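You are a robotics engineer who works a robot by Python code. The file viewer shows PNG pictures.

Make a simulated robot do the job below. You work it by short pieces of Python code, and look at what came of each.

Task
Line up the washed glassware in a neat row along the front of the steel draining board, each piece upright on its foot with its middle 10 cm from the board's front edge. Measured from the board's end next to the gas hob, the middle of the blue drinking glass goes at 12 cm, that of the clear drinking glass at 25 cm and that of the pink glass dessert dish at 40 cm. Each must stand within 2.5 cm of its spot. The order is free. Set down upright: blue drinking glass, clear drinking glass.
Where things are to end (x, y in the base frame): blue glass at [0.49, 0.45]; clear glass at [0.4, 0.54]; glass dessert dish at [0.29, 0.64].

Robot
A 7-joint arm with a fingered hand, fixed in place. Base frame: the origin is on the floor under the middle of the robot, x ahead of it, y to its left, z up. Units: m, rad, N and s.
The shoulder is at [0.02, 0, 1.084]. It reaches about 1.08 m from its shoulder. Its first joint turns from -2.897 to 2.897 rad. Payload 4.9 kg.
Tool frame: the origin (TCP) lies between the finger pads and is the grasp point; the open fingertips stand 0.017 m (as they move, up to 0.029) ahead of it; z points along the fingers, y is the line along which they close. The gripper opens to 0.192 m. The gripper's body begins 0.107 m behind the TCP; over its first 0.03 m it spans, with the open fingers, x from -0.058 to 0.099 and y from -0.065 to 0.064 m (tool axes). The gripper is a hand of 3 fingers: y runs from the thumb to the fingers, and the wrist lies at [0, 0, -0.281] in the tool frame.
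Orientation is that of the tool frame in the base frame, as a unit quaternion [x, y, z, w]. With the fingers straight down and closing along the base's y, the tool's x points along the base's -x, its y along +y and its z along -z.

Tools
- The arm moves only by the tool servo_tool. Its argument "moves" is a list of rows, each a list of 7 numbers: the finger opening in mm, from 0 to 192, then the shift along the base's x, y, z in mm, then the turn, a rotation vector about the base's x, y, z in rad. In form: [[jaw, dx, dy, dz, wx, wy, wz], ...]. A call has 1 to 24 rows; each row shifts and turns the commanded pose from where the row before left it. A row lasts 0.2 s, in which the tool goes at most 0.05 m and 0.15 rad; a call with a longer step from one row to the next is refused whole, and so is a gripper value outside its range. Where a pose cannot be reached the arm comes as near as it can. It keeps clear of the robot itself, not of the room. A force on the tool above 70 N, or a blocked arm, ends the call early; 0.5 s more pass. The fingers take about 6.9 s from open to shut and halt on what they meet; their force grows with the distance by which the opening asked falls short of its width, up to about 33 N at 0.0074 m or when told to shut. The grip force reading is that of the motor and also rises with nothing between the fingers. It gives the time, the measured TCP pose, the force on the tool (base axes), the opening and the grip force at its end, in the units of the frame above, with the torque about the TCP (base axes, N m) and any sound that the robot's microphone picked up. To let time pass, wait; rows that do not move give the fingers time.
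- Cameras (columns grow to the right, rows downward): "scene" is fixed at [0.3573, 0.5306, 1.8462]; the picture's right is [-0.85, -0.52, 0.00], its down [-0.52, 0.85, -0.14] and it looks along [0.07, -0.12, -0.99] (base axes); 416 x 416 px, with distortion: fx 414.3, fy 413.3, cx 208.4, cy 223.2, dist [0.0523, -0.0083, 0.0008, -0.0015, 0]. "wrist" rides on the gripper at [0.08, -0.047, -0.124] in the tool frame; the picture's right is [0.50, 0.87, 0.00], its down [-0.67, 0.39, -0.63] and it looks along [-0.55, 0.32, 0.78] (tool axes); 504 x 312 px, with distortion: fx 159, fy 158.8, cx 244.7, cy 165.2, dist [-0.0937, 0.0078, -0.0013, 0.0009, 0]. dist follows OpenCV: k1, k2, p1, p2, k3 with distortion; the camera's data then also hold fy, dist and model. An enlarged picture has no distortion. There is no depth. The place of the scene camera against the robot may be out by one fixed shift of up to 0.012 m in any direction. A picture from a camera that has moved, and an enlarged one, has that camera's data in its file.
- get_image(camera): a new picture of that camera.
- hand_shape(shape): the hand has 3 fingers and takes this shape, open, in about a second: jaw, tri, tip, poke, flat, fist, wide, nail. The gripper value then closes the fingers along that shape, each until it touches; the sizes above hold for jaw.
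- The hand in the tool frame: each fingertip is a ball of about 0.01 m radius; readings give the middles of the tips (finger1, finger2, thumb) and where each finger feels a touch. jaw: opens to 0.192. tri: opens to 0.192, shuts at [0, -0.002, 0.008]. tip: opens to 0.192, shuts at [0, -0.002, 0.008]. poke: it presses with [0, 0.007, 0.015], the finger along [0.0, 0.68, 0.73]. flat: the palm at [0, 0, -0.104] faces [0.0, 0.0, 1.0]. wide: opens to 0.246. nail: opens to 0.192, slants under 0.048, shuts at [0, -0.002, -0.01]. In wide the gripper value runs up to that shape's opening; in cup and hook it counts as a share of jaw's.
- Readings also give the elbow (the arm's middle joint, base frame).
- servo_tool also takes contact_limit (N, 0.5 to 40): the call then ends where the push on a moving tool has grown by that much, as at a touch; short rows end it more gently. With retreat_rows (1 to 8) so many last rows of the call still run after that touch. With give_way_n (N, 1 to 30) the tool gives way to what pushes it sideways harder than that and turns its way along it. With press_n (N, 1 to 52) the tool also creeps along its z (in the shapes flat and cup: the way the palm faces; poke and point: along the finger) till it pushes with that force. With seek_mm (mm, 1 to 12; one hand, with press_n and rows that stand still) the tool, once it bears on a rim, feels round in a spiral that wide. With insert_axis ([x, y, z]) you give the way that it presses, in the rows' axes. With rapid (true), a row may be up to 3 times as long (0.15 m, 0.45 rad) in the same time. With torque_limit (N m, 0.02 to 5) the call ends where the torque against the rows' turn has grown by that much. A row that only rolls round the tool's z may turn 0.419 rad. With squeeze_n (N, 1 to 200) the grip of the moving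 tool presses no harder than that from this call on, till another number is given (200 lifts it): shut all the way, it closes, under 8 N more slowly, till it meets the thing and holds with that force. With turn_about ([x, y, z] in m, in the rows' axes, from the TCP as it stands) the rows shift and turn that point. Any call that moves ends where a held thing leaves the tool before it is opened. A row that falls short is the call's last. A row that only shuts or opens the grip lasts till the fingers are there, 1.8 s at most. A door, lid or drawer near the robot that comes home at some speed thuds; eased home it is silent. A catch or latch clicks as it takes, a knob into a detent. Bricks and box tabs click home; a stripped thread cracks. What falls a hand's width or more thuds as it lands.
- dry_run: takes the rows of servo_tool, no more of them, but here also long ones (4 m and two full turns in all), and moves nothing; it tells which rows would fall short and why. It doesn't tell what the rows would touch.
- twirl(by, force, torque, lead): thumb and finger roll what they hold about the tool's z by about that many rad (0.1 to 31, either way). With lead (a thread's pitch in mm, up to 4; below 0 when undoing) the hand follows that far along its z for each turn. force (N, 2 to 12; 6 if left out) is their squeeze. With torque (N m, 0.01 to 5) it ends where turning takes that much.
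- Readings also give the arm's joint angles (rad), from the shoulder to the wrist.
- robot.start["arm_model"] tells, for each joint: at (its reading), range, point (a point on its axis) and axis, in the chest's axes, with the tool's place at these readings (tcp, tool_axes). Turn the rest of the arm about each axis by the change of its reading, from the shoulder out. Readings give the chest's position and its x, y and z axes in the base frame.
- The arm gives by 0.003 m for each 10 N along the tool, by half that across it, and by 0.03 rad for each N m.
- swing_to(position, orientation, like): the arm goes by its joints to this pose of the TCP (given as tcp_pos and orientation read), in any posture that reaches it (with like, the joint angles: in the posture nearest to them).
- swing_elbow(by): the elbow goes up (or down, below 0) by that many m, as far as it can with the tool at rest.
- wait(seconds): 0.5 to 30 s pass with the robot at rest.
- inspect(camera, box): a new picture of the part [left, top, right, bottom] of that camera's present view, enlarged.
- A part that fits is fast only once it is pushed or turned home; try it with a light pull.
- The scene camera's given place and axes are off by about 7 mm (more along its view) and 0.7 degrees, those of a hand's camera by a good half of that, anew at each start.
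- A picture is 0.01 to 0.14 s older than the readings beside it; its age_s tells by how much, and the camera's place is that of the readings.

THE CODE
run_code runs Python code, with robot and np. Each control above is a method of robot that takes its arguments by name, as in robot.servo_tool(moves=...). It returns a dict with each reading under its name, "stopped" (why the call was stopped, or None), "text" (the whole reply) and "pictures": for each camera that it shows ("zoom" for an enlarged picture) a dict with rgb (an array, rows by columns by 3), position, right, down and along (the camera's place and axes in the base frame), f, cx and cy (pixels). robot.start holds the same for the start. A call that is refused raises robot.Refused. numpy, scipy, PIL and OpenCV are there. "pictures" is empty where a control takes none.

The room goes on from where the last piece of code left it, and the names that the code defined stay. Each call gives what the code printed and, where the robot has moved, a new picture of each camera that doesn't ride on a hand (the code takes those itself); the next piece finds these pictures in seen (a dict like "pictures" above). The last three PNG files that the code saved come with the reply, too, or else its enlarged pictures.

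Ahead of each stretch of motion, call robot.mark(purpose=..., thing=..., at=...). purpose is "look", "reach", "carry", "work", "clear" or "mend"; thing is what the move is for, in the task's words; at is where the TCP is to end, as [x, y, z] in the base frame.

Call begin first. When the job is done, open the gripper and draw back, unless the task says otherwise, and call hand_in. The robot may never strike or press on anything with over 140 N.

Request:
begin()

```text
The code runs in /workdir/runs/start0.
t: 0.0
tcp_pos: [0.4455, 0.0646, 1.0851]
orientation: [0.0, 1.0, 0.0, 0.0]
contact_force: [-0.8, 0.3, 1.0]
ft_torque: [0.0, 0.0, 0.03]
grip_width: 0.1919
grasp_force: 0.1
shape: jaw
fingertips: [[0.0912, 0.0536, 0.0081], [-0.0915, 0.0537, 0.008], [0.0, -0.1059, 0.0077]]
joint angles: [-0.309, -0.185, 0.192, 1.834, 0.0, 1.3, -1.262]
elbow: [0.0263, 0.0027, 1.4423]
chest position: [0.0006, 0.0008, 1.0826]
chest axes: [[1.0, 0.0004, 0.0], [-0.0004, 1.0, 0.0], [0.0, 0.0, 1.0]]
at 0 s; pictures: scene
```

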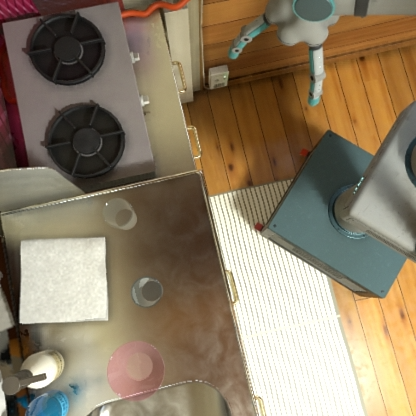

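```python
print(robot.start.keys())
for k,v in robot.start.items():
    if k!='pictures': print(k, v)
from PIL import Image
p=robot.start['pictures']['scene']
print({k:v for k,v in p.items() if k!='rgb'})
r=robot.inspect(camera='scene', box=[0,150,266,416])
print(r['text'])
z=r['pictures']['zoom']; print({k:v for k,v in z.items() if k!='rgb'}, z['rgb'].shape)
Image.fromarray(z['rgb']).save('a.png')
r=robot.get_image(camera='wrist')
w=r['pictures']['wrist']; print({k:v for k,v in w.items() if k!='rgb'})
Image.fromarray(w['rgb']).resize((1008,624)).save('b.png')
```

```text
dict_keys(['stopped', 'text', 't', 'tcp_pos', 'orientation', 'contact_force', 'ft_torque', 'grip_width', 'grasp_force', 'shape', 'fingertips', 'joint angles', 'elbow', 'chest position', 'chest axes', 'pictures', 'arm_model'])
stopped None
text t: 0.0
tcp_pos: [0.4455, 0.0646, 1.0851]
orientation: [0.0, 1.0, 0.0, 0.0]
contact_force: [-0.8, 0.3, 1.0]
ft_torque: [0.0, 0.0, 0.03]
grip_width: 0.1919
grasp_force: 0.1
shape: jaw
fingertips: [[0.0912, 0.0536, 0.0081], [-0.0915, 0.0537, 0.008], [0.0, -0.1059, 0.0077]]
joint angles: [-0.309, -0.185, 0.192, 1.834, 0.0, 1.3, -1.262]
elbow: [0.0263, 0.0027, 1.4423]
chest position: [0.0006, 0.0008, 1.0826]
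chest axes: [[1.0, 0.0004, 0.0], [-0.0004, 1.0, 0.0], [0.0, 0.0, 1.0]]
t 0.0
tcp_pos [0.4455, 0.0646, 1.0851]
orientation [0.0, 1.0, 0.0, 0.0]
contact_force [-0.8, 0.3, 1.0]
ft_torque [0.0, 0.0, 0.03]
grip_width 0.1919
grasp_force 0.1
shape jaw
fingertips [[0.0912, 0.0536, 0.0081], [-0.0915, 0.0537, 0.008], [0.0, -0.1059, 0.0077]]
joint angles [-0.309, -0.185, 0.192, 1.834, 0.0, 1.3, -1.262]
elbow [0.0263, 0.0027, 1.4423]
chest position [0.0006, 0.0008, 1.0826]
chest axes [[1.0, 0.0004, 0.0], [-0.0004, 1.0, 0.0], [0.0, 0.0, 1.0]]
arm_model {'at': [-0.30927, -0.18448, 0.19164, 1.83504, -0.00017, 1.2994, -1.26187], 'range': [[-2.86234, 2.86234], [-1.46608, 2.05949], [-0.45379, 1.65806], [0.03491, 2.56563], [-2.86234, 2.86234], [-2.00713, 2.00713], [-3.00197, 3.00197]], 'point': [[0.02, 0.0, -0.1732], [0.02, 0.0, 0.0002], [-0.0117, -0.0102, 0.178], [0.0273, 0.0023, 0.3586], [0.1611, 0.0451, 0.3607], [0.4448, 0.0641, 0.2839], [0.4448, 0.0641, 0.2139]], 'axis': [[0.0, 0.0, -1.0], [-0.3044, 0.9525, 0.0], [-0.3044, 0.9525, 0.0], [-0.3044, 0.9525, 0.0], [0.9177, 0.2933, -0.268], [-0.3044, 0.9525, -0.0001], [0.0, -0.0001, -1.0]], 'slides': [False, False, False, False, False, False, False], 'tcp': [0.4448, 0.0641, 0.0027], 'tool_axes': [[-1.0, -0.0004, 0.0], [-0.0004, 1.0, -0.0001], [0.0, -0.0001, -1.0]]}
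{'position': array([0.3573, 0.5306, 1.8462]), 'right': array([-0.854 , -0.5203,  0.    ]), 'down': array([-0.5152,  0.8457, -0.1394]), 'along': array([ 0.0725, -0.119 , -0.9902]), 'f': 414.3, 'cx': 208.4, 'cy': 223.2, 'fy': 413.3, 'dist': array([ 0.0523, -0.0083,  0.0008, -0.0015,  0.    ]), 'model': 'radial', 'age_s': 0.018}
1.58 times; it has an f, cx and cy of its own
{'position': array([0.3573, 0.5306, 1.8462]), 'right': array([-0.854 , -0.5203,  0.    ]), 'down': array([-0.5152,  0.8457, -0.1394]), 'along': array([ 0.0725, -0.119 , -0.9902]), 'f': 652.6, 'cx': 324.2, 'cy': 115.3, 'age_s': 0.018} (416, 416, 3)
{'position': array([0.3651, 0.0176, 1.2103]), 'right': array([-5.012e-01,  8.653e-01,  6.000e-04]), 'down': array([0.6714, 0.3884, 0.6312]), 'along': array([ 0.546 ,  0.3167, -0.7756]), 'f': 159.0, 'cx': 244.7, 'cy': 165.2, 'fy': 158.8, 'dist': array([-0.0937,  0.0078, -0.0013,  0.0009,  0.    ]), 'model': 'radial', 'age_s': 0.036}
at 0 s; pictures: a.png, b.png
```

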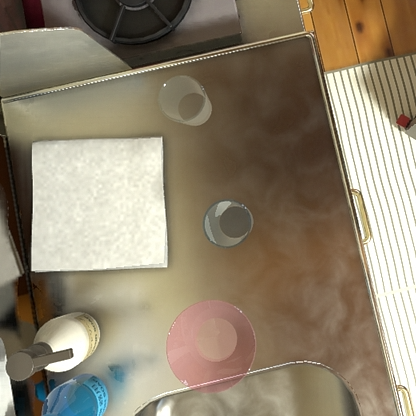

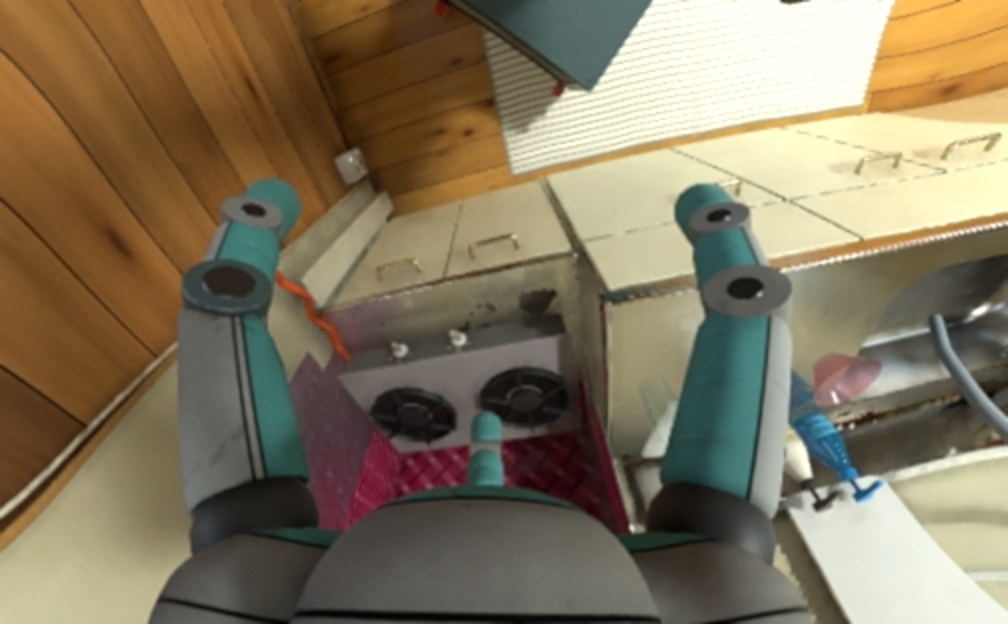

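```python
Z={}
def zoom(cam,box,name,size=832):
    r=robot.inspect(camera=cam, box=box)
    z=r['pictures']['zoom']; Z[name]=z
    im=Image.fromarray(z['rgb']); 
    s=size/im.width
    im=im.resize((int(im.width*s),int(im.height*s)),Image.BICUBIC); im.save(name+'.png')
    print(name, r['text'], z['rgb'].shape, z['f'],z['cx'],z['cy'], 'scale',s)
    return z
zoom('scene',[85,180,155,250],'clear')
zoom('scene',[112,257,182,327],'blue')
zoom('scene',[96,330,176,410],'pink')
```

```text
clear 5.94 times; it has an f, cx and cy of its own (416, 416, 3) 2462.1 730.8 256.7 scale 2.0
blue 5.96 times; it has an f, cx and cy of its own (416, 416, 3) 2468.1 572.0 -201.2 scale 2.0
pink 5.23 times; it has an f, cx and cy of its own (416, 416, 3) 2167.2 582.8 -553.8 scale 2.0
at 0 s; pictures: clear.png, blue.png, pink.png
```

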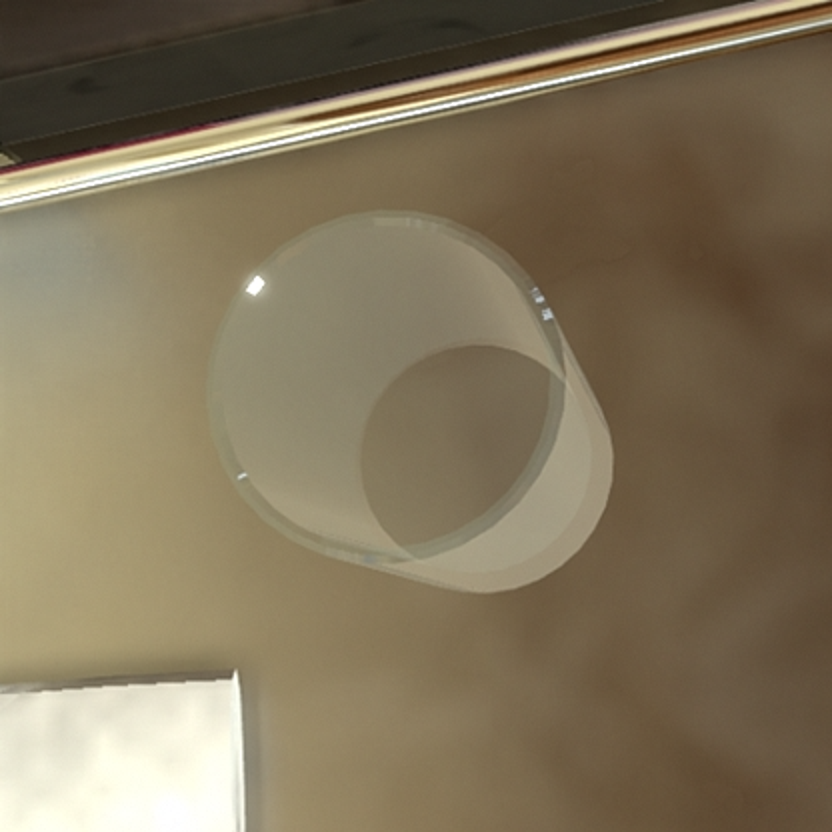

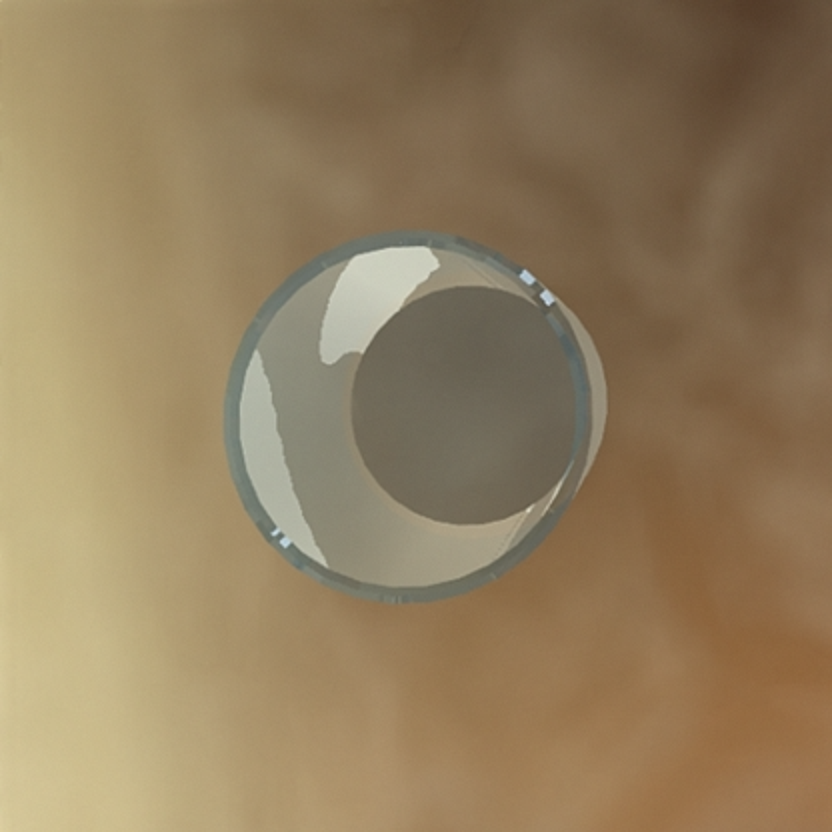

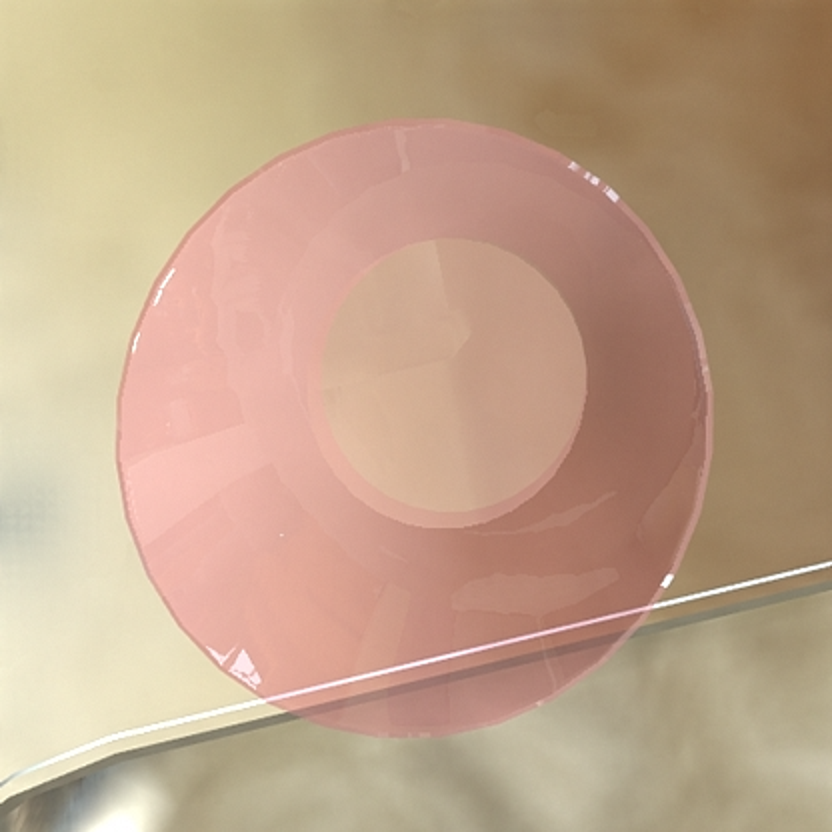

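```python
zoom('wrist',[385,160,465,210],'wpink',1008)
zoom('wrist',[280,130,400,240],'wcorner',1008)
zoom('scene',[165,140,235,210],'scorner')
```

```text
wpink 3.86 times; it has an f, cx and cy of its own (313, 504, 3) 613.7 -586.5 54.5 scale 2.0
wcorner 2.50 times; it has an f, cx and cy of its own (313, 504, 3) 398.1 -14.5 97.3 scale 2.0
scorner 5.94 times; it has an f, cx and cy of its own (416, 416, 3) 2459.1 257.7 494.1 scale 2.0
at 0 s; pictures: wpink.png, wcorner.png, scorner.png
```

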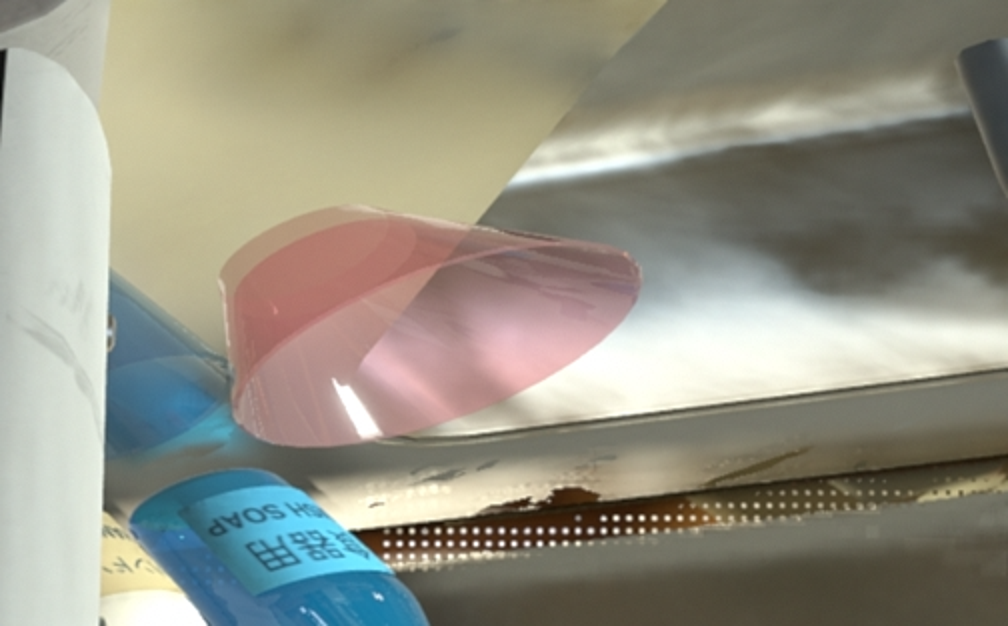

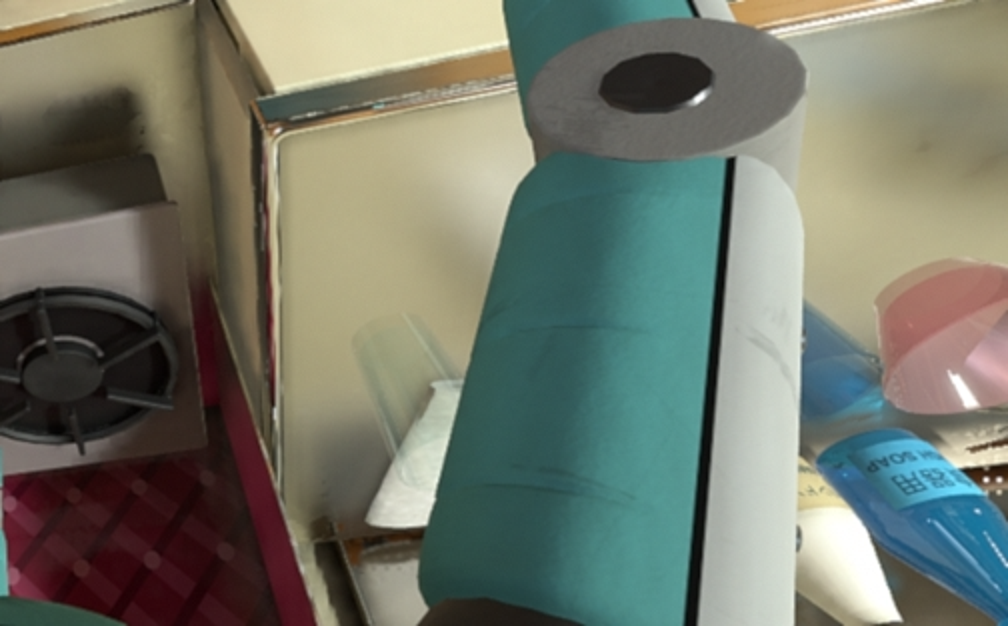

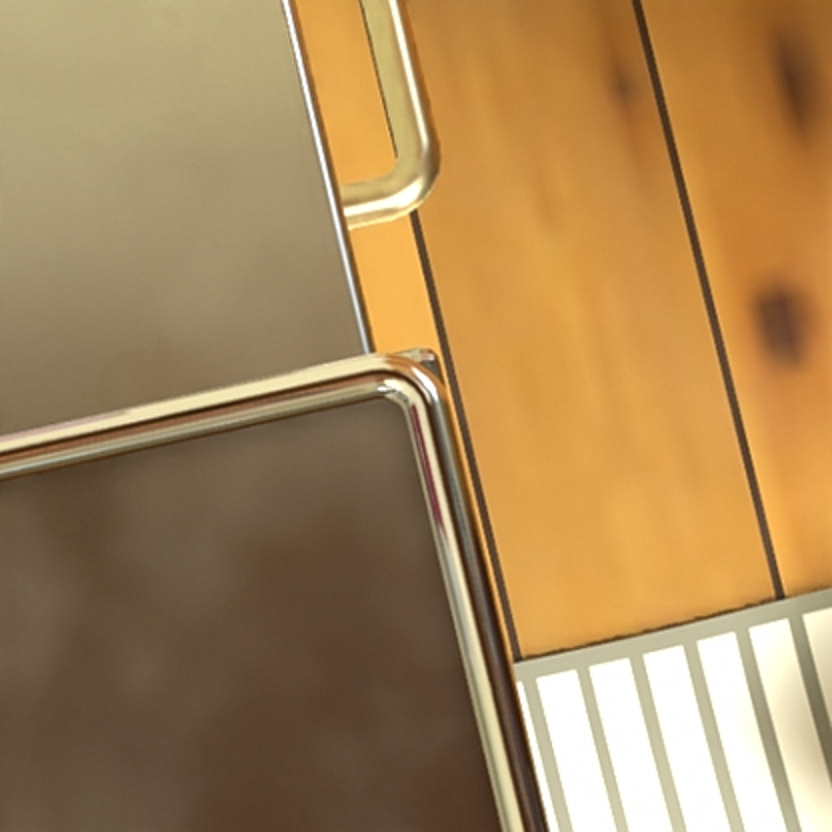

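```python
def ray(z,u,v,s=2.0):
    u=(u+0.5)/s-0.5; v=(v+0.5)/s-0.5
    d=np.array(z['along'])+(u-z['cx'])/z['f']*np.array(z['right'])+(v-z['cy'])/z['f']*np.array(z['down'])
    return np.array(z['position']),d/np.linalg.norm(d)
def onz(z,u,v,h,s=2.0):
    o,d=ray(z,u,v,s); return o+d*(h-o[2])/d[2]
def tri(*rays):
    A=np.zeros((3,3));b=np.zeros(3)
    for o,d in rays:
        M=np.eye(3)-np.outer(d,d);A+=M;b+=M@o
    p=np.linalg.solve(A,b)
    return p,[np.linalg.norm(np.cross(p-o,d)) for o,d in rays]
def proj(z,P,s=2.0):
    P=np.atleast_2d(P)-np.array(z['position'])
    w=P@np.array(z['along'])
    u=z['cx']+z['f']*(P@np.array(z['right']))/w; v=z['cy']+z['f']*(P@np.array(z['down']))/w
    return np.stack([(u+0.5)*s-0.5,(v+0.5)*s-0.5],1)
np.set_printoptions(precision=4,suppress=True)
print('corner',tri(ray(Z['scorner'],420,372),ray(Z['wcorner'],272,128)))
print('pink rim',tri(ray(Z['pink'],415,428),ray(Z['wpink'],432,348)))
print('pink base',tri(ray(Z['pink'],453,375),ray(Z['wpink'],305,255)))
print('clear base',tri(ray(Z['clear'],485,468),ray(Z['wcorner'],388,335)))
print('cloth',tri(ray(Z['clear'],238,674),ray(Z['wcorner'],431,382)))
for h in (0.78,0.80,0.82,0.85):
    print(h,'corner',onz(Z['scorner'],437,350,h))
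    for n,c,rr in (('clear',(485,468),125),('blue',(478,405),128),('pink',(453,375),135)):
        a=onz(Z[n],*c,h); b=onz(Z[n],c[0]+rr,c[1],h); print('  ',n,a,2*np.linalg.norm(a-b))
zoom('wrist',[310,180,360,235],'wclear',1008)
zoom('scene',[0,280,136,416],'bottles')
zoom('scene',[208,0,416,208],'hand')
```

```text
corner (array([0.5133, 0.3053, 0.8193]), [np.float64(0.006352915441769534), np.float64(0.006352915441769612)])
pink rim (array([0.3841, 0.7811, 0.8837]), [np.float64(0.008368850724735925), np.float64(0.008368850724735834)])
pink base (array([0.3853, 0.7809, 0.8301]), [np.float64(0.008080616903423897), np.float64(0.008080616903423828)])
clear base (array([0.6068, 0.5077, 0.8217]), [np.float64(0.006186406547859862), np.float64(0.0061864065478596944)])
cloth (array([0.6249, 0.571 , 0.8282]), [np.float64(0.0067030648439040065), np.float64(0.006703064843904309)])
0.78 corner [0.5252 0.2888 0.78  ]
   clear [0.6233 0.5051 0.78  ] 0.05473894945145984
   blue [0.4663 0.6248 0.78  ] 0.05458685397872935
   pink [0.3951 0.7934 0.78  ] 0.06399383697947295
0.8 corner [0.5221 0.2933 0.8   ]
   clear [0.6184 0.5056 0.8   ] 0.053712144922263574
   blue [0.4643 0.623  0.8   ] 0.053562902487850894
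   pink [0.3944 0.7884 0.8   ] 0.06279342735689813
0.82 corner [0.5189 0.2978 0.82  ]
   clear [0.6134 0.5061 0.82  ] 0.052685340393067236
   blue [0.4622 0.6213 0.82  ] 0.052538950996972464
   pink [0.3937 0.7835 0.82  ] 0.06159301773432313
0.85 corner [0.5142 0.3047 0.85  ]
   clear [0.6059 0.5068 0.85  ] 0.051145133599272474
   blue [0.4592 0.6186 0.85  ] 0.051003023760654895
   pink [0.3927 0.7761 0.85  ] 0.05979240330046059
wclear 5.18 times; it has an f, cx and cy of its own (313, 504, 3) 823.1 -241.4 -78.6 scale 2.0
bottles 3.09 times; it has an f, cx and cy of its own (416, 416, 3) 1280.9 635.2 -173.4 scale 2.0
hand 2.02 times; it has an f, cx and cy of its own (416, 416, 3) 837.0 0.8 446.3 scale 2.0
at 0 s; pictures: wclear.png, bottles.png, hand.png
```

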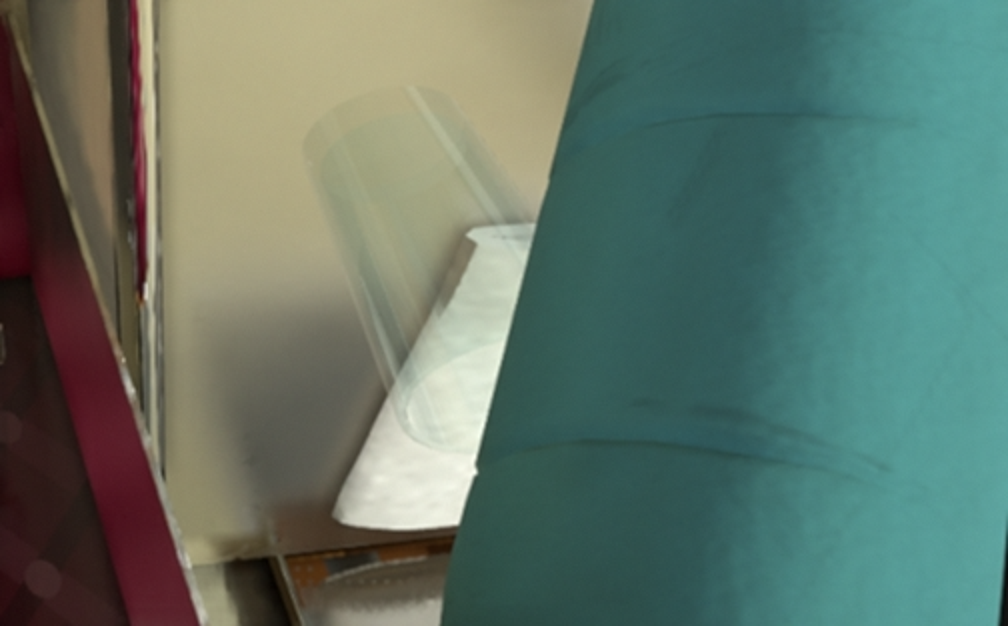

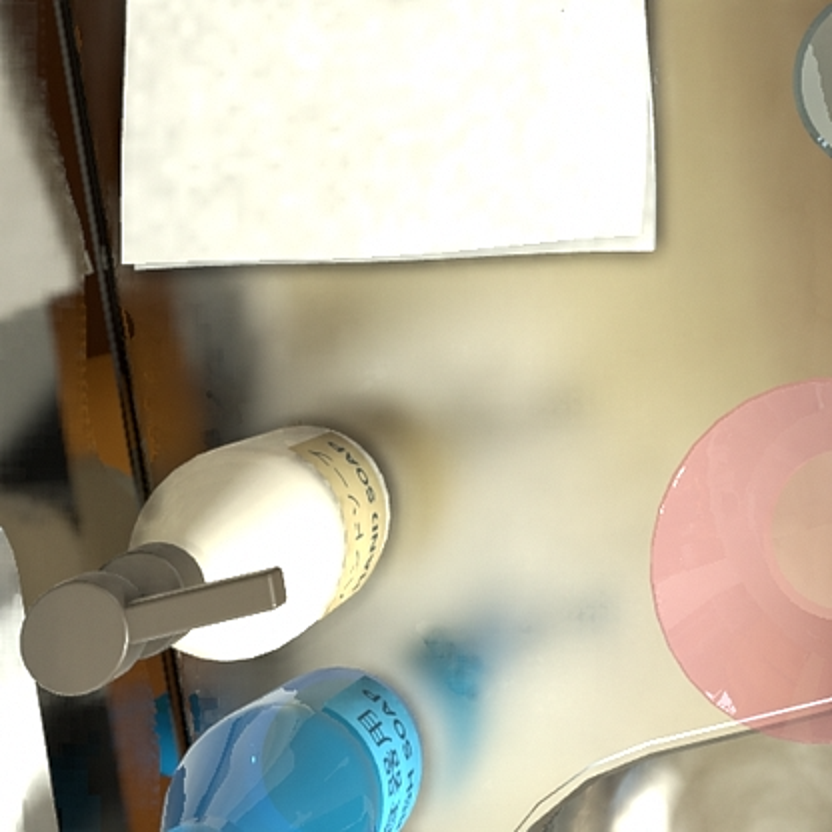

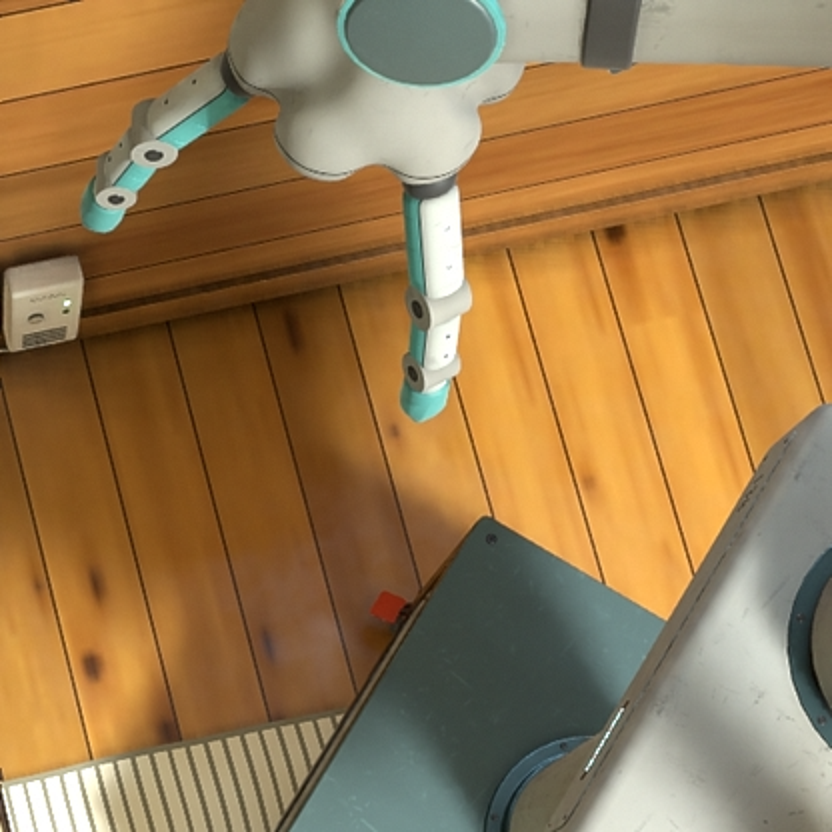

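```python
f1=np.array([0.3543,0.1182,1.077]);f2=np.array([0.537,0.1183,1.077])
print(proj(Z['hand'],[f1,f2]))
print(onz(Z['hand'],424,398,1.077)-f1, onz(Z['hand'],103,211,1.077)-f2)
# heights from rim / base parallax
for h in (0.80,0.82):
  for n,c,rc,rr in (('clear',(487,467),(386,386),178),('blue',(480,404),(408,417),185),('pink',(453,375),(415,428),298)):
    a=onz(Z[n],*c,h)
    o,d=ray(Z[n],*rc)
    p,e=tri((o,d),(a,np.array([0,0,1.])))
    b=onz(Z[n],rc[0]+rr,rc[1],p[2]); 
    print(h,n,a,p,p[2]-h,2*np.linalg.norm(b-p),e)
zoom('scene',[290,70,340,120],'t1')
zoom('scene',[210,30,260,80],'t2')
print(proj(Z['t1'],f1),proj(Z['t2'],f2))
zoom('wrist',[100,70,400,256],'wf',1008)
th=np.array([0.4455,0.0646-0.1059,1.0851-0.0077])
print(proj(Z['wf'],[f1,f2,th]))
```

```text
[[450.5552 397.4293]
 [126.1754 214.283 ]]
[0.0108 0.0069 0.    ] [0.0106 0.0044 0.    ]
0.8 clear [0.6181 0.5052 0.8   ] [0.6181 0.5048 0.9022] 0.1022204471013205 0.06958287055581953 [np.float64(0.00033639444610846213), np.float64(0.0003363944461084182)]
0.8 blue [0.464  0.6226 0.8   ] [0.464  0.6227 0.9021] 0.10212512216115222 0.06986365813984871 [np.float64(8.668932867343094e-05), np.float64(8.668932867367172e-05)]
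0.8 pink [0.3944 0.7884 0.8   ] [0.394  0.7885 0.8555] 0.05549256990434437 0.1317438614873546 [np.float64(0.00045217700336745606), np.float64(0.000452177003367654)]
0.82 clear [0.6131 0.5057 0.82  ] [0.6131 0.5053 0.9203] 0.10026631888298088 0.0682526684805788 [np.float64(0.0003299636595263021), np.float64(0.0003299636595264095)]
0.82 blue [0.462  0.6209 0.82  ] [0.4619 0.6209 0.9202] 0.1001728162509794 0.06852808830349129 [np.float64(8.503210579690068e-05), np.float64(8.503210579704769e-05)]
0.82 pink [0.3937 0.7835 0.82  ] [0.3933 0.7836 0.8744] 0.054431729340315704 0.12922533995251723 [np.float64(0.0004435328243699104), np.float64(0.00044353282436988145)]
t1 8.36 times; it has an f, cx and cy of its own (416, 416, 3) 3463.8 -677.8 1275.3 scale 2.0
t2 8.38 times; it has an f, cx and cy of its own (416, 416, 3) 3469.8 -14.3 1608.7 scale 2.0
[[500.765  499.8407]] [[486.2569 403.8509]]
wf 1.45 times; it has an f, cx and cy of its own (313, 504, 3) 230.3 242.1 159.2 scale 2.0
[[813.6601 132.6062]
 [486.508  460.3879]
 [156.8349 129.4414]]
at 0 s; pictures: t1.png, t2.png, wf.png
```

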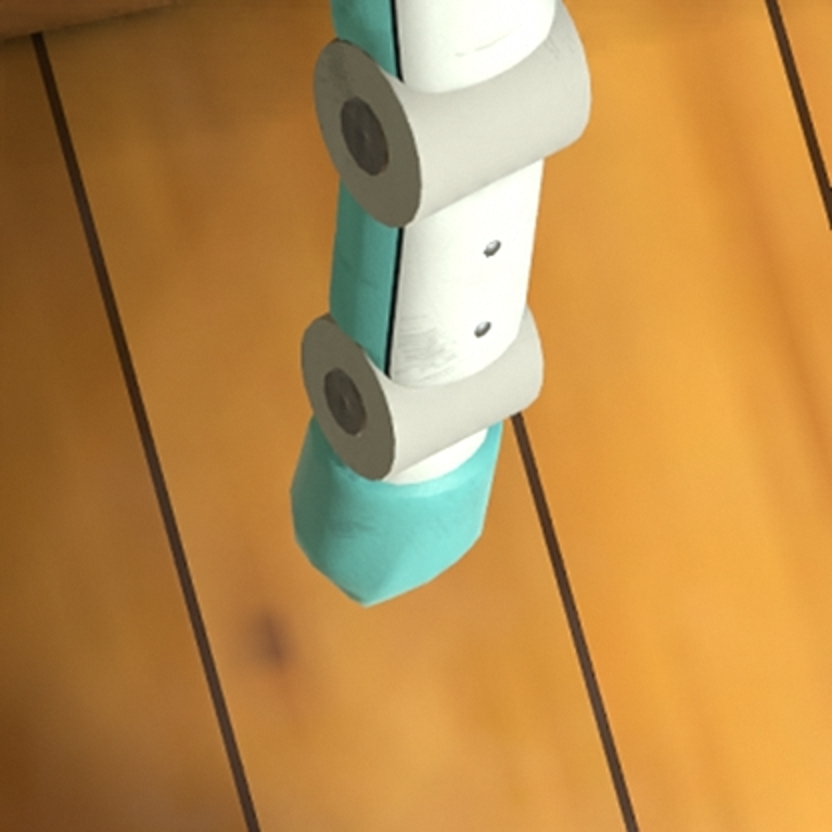

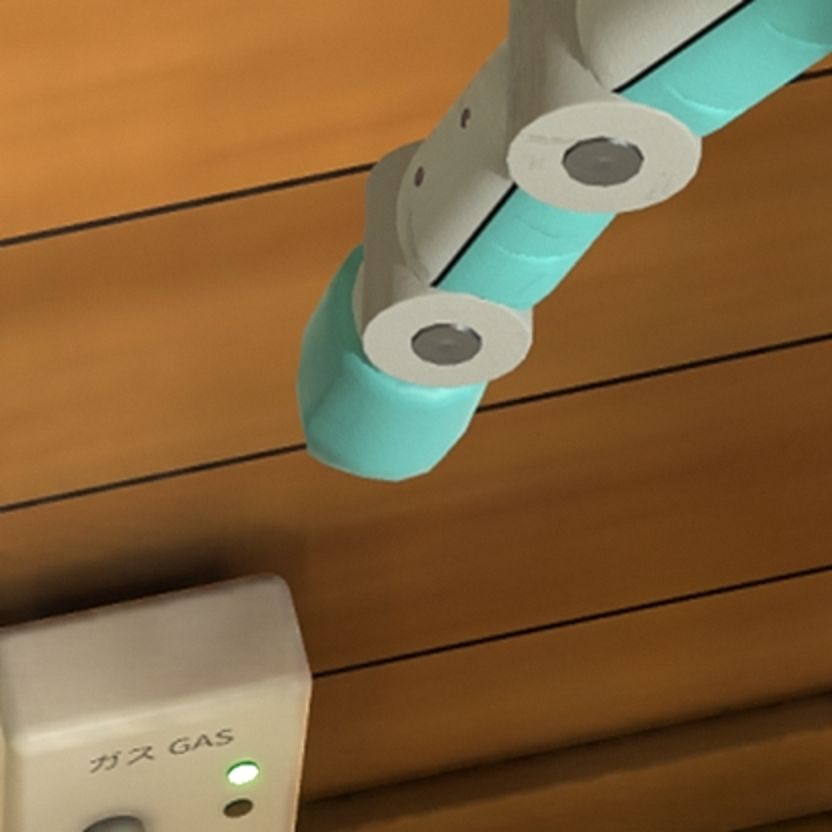

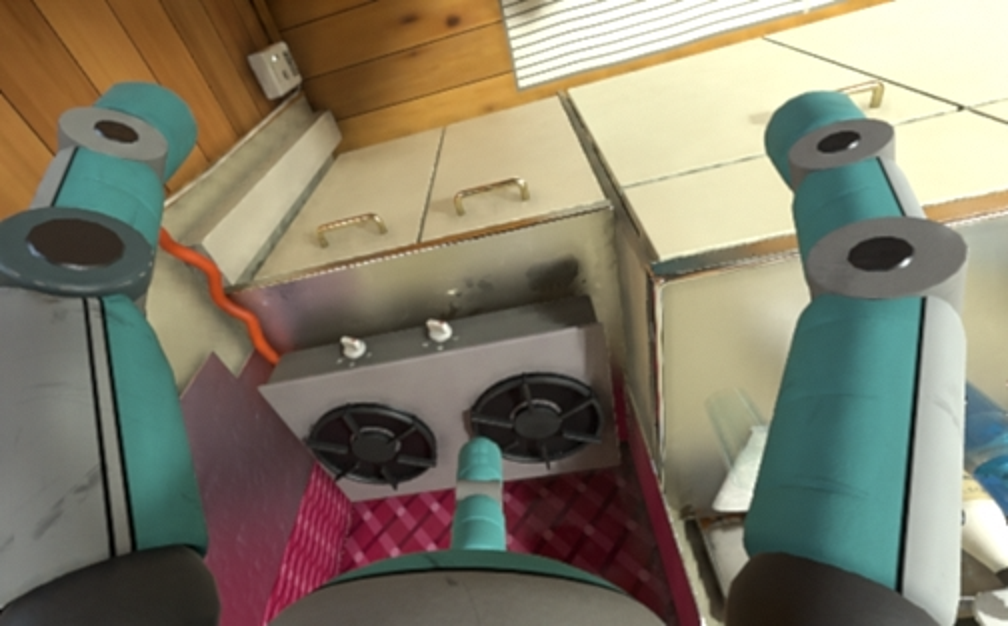

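```python
zoom('scene',[0,130,140,270],'guard')
zoom('wrist',[260,170,340,280],'wguard',1008)
from scipy.spatial.transform import Rotation as Rot
from scipy.interpolate import CubicSpline
state=dict(robot.start)
def Rdown(th): return Rot.from_euler('z',th,degrees=True)*Rot.from_quat([0,1,0,0])
def bez(P,t):
    P=[np.array(p,float) for p in P]
    while len(P)>1: P=[(1-t)*a+t*b for a,b in zip(P[:-1],P[1:])]
    return P[0]
def plan(ctrl,n,jaw,th=None,jaw0=None,p0=None,jaw_from=0.0,jaw_to=1.0):
    p0=np.array(state['tcp_pos']) if p0 is None else np.array(p0)
    ts=np.linspace(0,1,400); pts=np.array([bez([p0]+list(ctrl),t) for t in ts])
    L=np.r_[0,np.cumsum(np.linalg.norm(np.diff(pts,axis=0),axis=1))]
    k=(np.arange(n)+0.5)/n
    v=np.minimum(1,np.minimum(k,1-k)/0.28); v=np.sin(v*np.pi/2); s=np.r_[0,np.cumsum(v)]/v.sum()
    W=np.stack([np.interp(s*L[-1],L,pts[:,i]) for i in range(3)],1)
    rv=np.zeros(3) if th is None else (Rdown(th)*Rot.from_quat(state['orientation']).inv()).as_rotvec()
    rows=[]
    for i in range(n):
        a=np.clip(((i+1)/n-jaw_from)/(jaw_to-jaw_from),0,1)
        j=jaw if jaw0 is None else jaw0+(jaw-jaw0)*a
        rows.append([float(j)]+[float(x) for x in (W[i+1]-W[i])*1000]+[float(x) for x in rv*(s[i+1]-s[i])])
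    return rows,W
def go(rows,**k):
    global state
    r=robot.servo_tool(moves=rows,**k); state=r; print(r['text']); return r
rows,W=plan([[0.448,0.45,1.07],[0.451,0.616,0.99]],17,105,th=-30,jaw0=192)
print(np.array(rows))
print(robot.dry_run(moves=rows)['text'])
print(robot.dry_run(moves=[[105,5,551,-200,0,0,-0.52],[105,39,-166,0,0,0,0],[105,113,50,0,0,0,0],[105,-203,40,0,0,0,0],[105,-18,240,-30,0,0,0],[105,-92,-140,0,0,0,0]])['text'])
```

```text
guard 2.98 times; it has an f, cx and cy of its own (416, 416, 3) 1232.6 614.7 276.7 scale 2.0
wguard 2.56 times; it has an f, cx and cy of its own (313, 504, 3) 407.2 98.1 -12.4 scale 2.0
[[186.8824   0.0443   6.8075  -0.2726   0.       0.      -0.0063]
 [181.7647   0.1299  19.685   -0.854    0.       0.      -0.0183]
 [176.6471   0.206   30.4297  -1.5223   0.       0.      -0.0283]
 [171.5294   0.2661  37.8764  -2.2625   0.       0.      -0.0353]
 [166.4118   0.3028  41.2185  -2.9701   0.       0.      -0.0384]
 [161.2941   0.3191  41.3238  -3.5694   0.       0.      -0.0386]
 [156.1765   0.336   41.2612  -4.2302   0.       0.      -0.0386]
 [151.0588   0.3551  41.1774  -4.9772   0.       0.      -0.0386]
 [145.9412   0.3768  41.065   -5.8297   0.       0.      -0.0386]
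 [140.8235   0.4017  40.9128  -6.8133   0.       0.      -0.0386]
 [135.7059   0.4307  40.7039  -7.963    0.       0.      -0.0386]
 [130.5882   0.4648  40.4121  -9.3268   0.       0.      -0.0386]
 [125.4706   0.5036  39.8487 -10.9287   0.       0.      -0.0384]
 [120.3529   0.5055  36.0581 -11.7924   0.       0.      -0.0353]
 [115.2353   0.4419  28.4237 -10.9555   0.       0.      -0.0283]
 [110.1176   0.3058  18.0374  -7.9218   0.       0.      -0.0183]
 [105.       0.1098   6.159   -2.9106   0.       0.      -0.0063]]
every row is in reach
fingertips at the last pose, as now bent (base frame): [[0.398, 0.707, 0.983], [0.556, 0.616, 0.983], [0.397, 0.524, 0.983]]
would fall short: row 5, 6 (row 5: the arm is stretched; short by 0.082 m and 0.0 rad; another posture of the arm reaches the last pose)
fingertips at the last pose, as now bent (base frame): [[0.236, 0.73, 0.848], [0.394, 0.64, 0.848], [0.236, 0.547, 0.848]]
at 0 s; pictures: scene, guard.png, wguard.png
```

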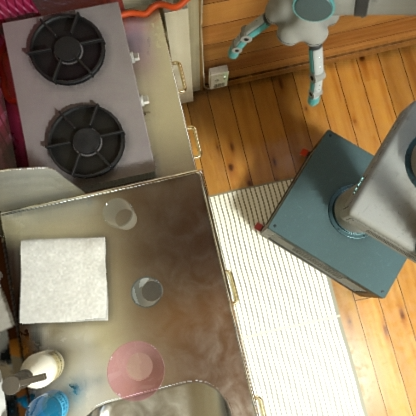

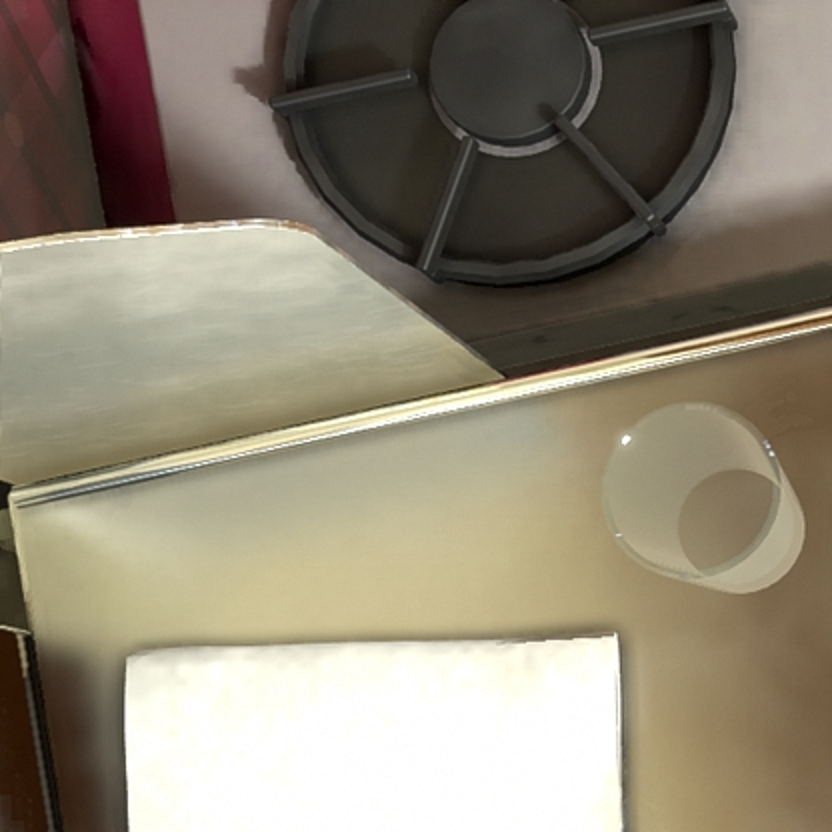

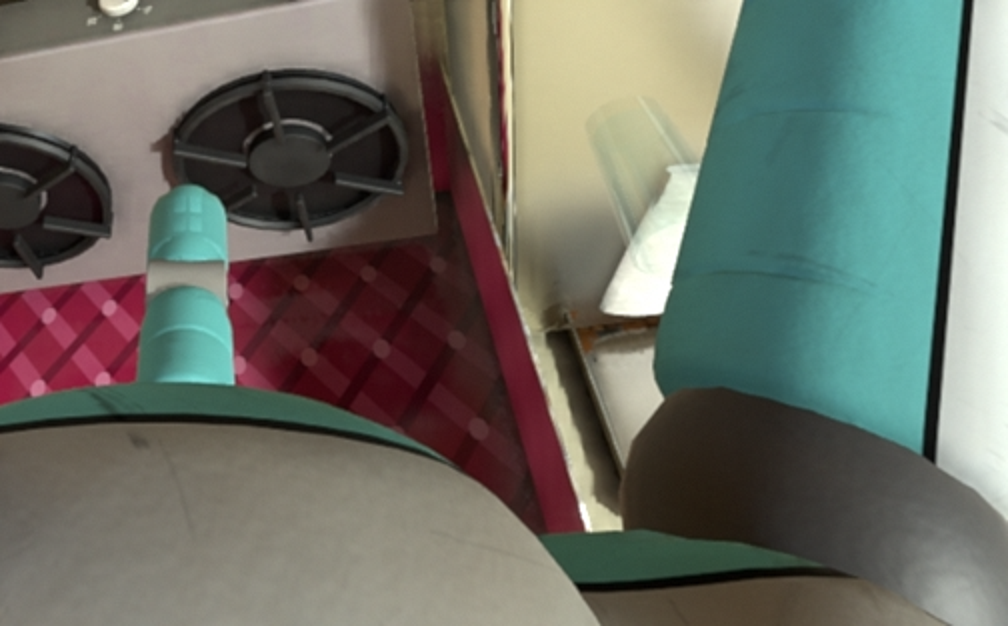

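```python
def Rdown(a):
    th,tilt,az=a
    ax=np.array([np.sin(np.radians(az)),-np.cos(np.radians(az)),0])
    return Rot.from_rotvec(ax*np.radians(tilt))*Rot.from_euler('z',th,degrees=True)*Rot.from_quat([0,1,0,0])
OG=(-30,7,50)
print(Rdown(OG).as_matrix())
pre=[0.447,0.611,0.98]
rows,W=plan([[0.446,0.50,1.06],pre],17,105,th=OG,jaw0=192)
d=robot.dry_run(moves=rows); print(d['text'])
if 'every row is in reach' in d['text']:
    robot.mark(purpose='reach',thing='blue drinking glass',at=pre)
    r=go(rows)
    w=robot.get_image(camera='wrist')['pictures']['wrist']; Z['w1raw']=w
    Image.fromarray(w['rgb']).resize((1008,624),Image.BICUBIC).save('b.png')
    zoom('wrist',[130,80,370,230],'w1',1008)
    zoom('scene',[60,200,260,400],'s1')
    st1=dict(state)
```

```text
[[-0.8652  0.4953  0.0783]
 [ 0.501   0.8604  0.0934]
 [-0.0212  0.12   -0.9925]]
every row is in reach
fingertips at the last pose, as now bent (base frame): [[0.395, 0.702, 0.978], [0.552, 0.611, 0.982], [0.395, 0.52, 0.961]]
t: 3.9
tcp_pos: [0.4461, 0.6115, 0.9816]
orientation: [0.257, 0.965, 0.053, 0.026]
contact_force: [0.2, 0.7, -0.1]
ft_torque: [0.01, -0.01, -0.05]
grip_width: 0.0926
grasp_force: 0.1
shape: jaw
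fingertips: [[0.0451, 0.0255, 0.0055], [-0.0463, 0.0258, 0.0055], [0.0002, -0.0561, 0.0072]]
joint angles: [-1.063, 0.756, 0.106, 0.906, -0.026, 1.257, 0.021]
elbow: [0.1594, 0.2484, 1.302]
joints allow a turn about the tool's z of: [2.967, -2.967]
chest position: [0.0006, 0.0009, 1.0826]
chest axes: [[1.0, 0.0004, 0.0], [-0.0004, 1.0, -0.0001], [0.0, 0.0001, 1.0]]
w1 1.90 times; it has an f, cx and cy of its own (313, 504, 3) 302.6 240.2 177.8 scale 2.0
s1 2.09 times; it has an f, cx and cy of its own (416, 416, 3) 867.0 308.1 48.7 scale 2.0
at 4 s; pictures: scene, b.png, w1.png, s1.png
```

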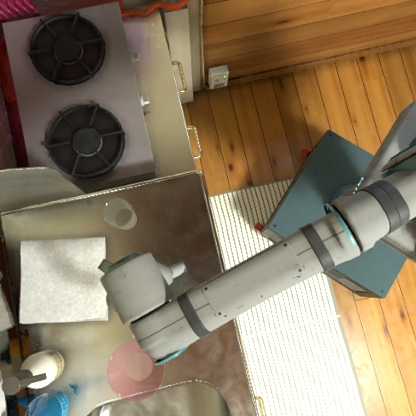

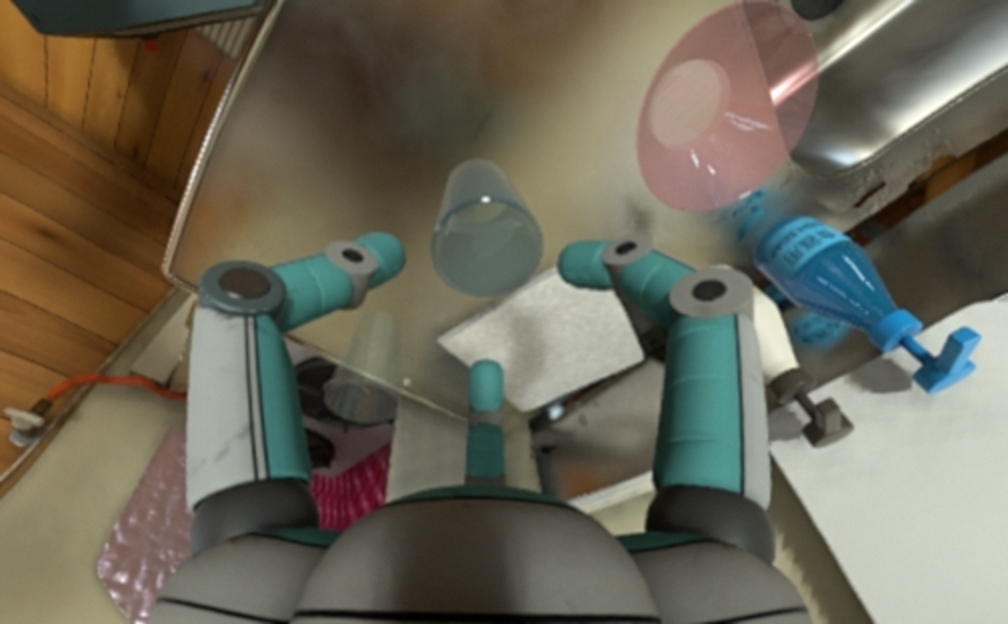

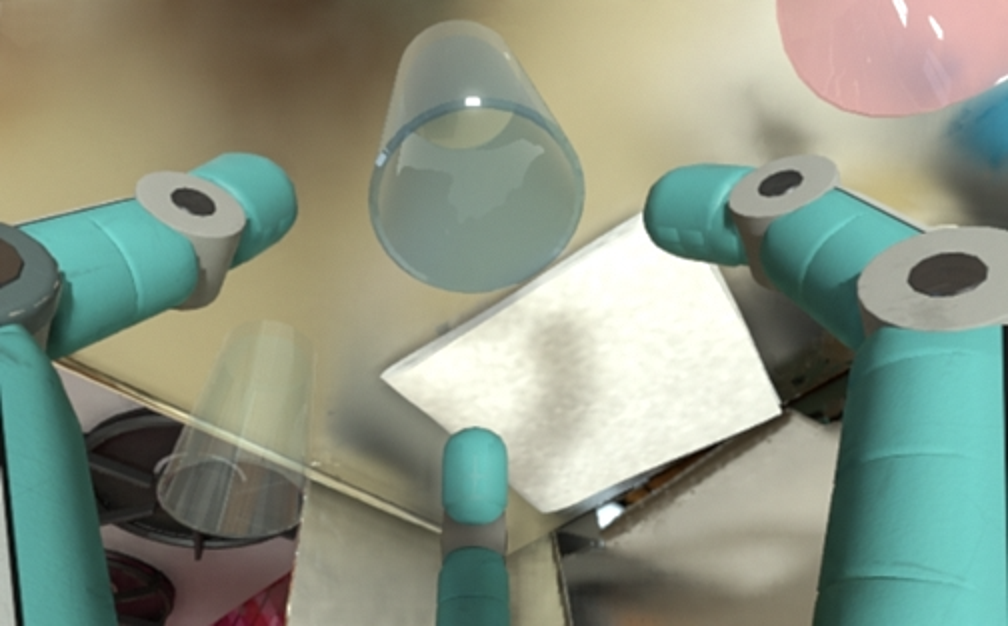

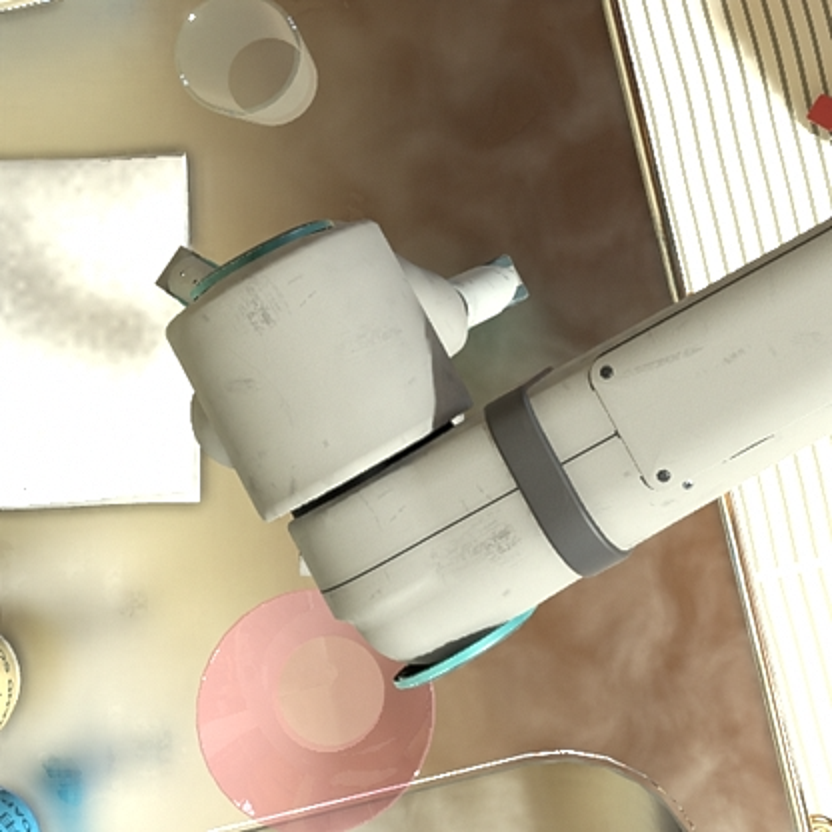

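```python
zoom('wrist',[185,72,305,154],'w1blue',1008)
zoom('wrist',[305,0,425,112],'w1pink',1008)
zoom('wrist',[140,148,240,218],'w1clear',1008)
print({k:v for k,v in Z['w1blue'].items() if k!='rgb'})
print(robot.get_image(camera='wrist')['text'])
```

```text
w1blue 3.61 times; it has an f, cx and cy of its own (313, 504, 3) 573.9 251.3 352.9 scale 2.0
w1pink 1.90 times; it has an f, cx and cy of its own (313, 504, 3) 302.2 -33.9 415.9 scale 2.0
w1clear 4.22 times; it has an f, cx and cy of its own (313, 504, 3) 670.4 495.9 75.6 scale 2.0
{'position': array([0.3447, 0.599 , 1.0958]), 'right': array([-0.0077,  0.9958,  0.0911]), 'down': array([ 0.7233, -0.0574,  0.6882]), 'along': array([ 0.6905,  0.0711, -0.7197]), 'f': 573.9, 'cx': 251.3, 'cy': 352.9, 'age_s': 0.02}
taken
at 4 s; pictures: w1blue.png, w1pink.png, w1clear.png
```

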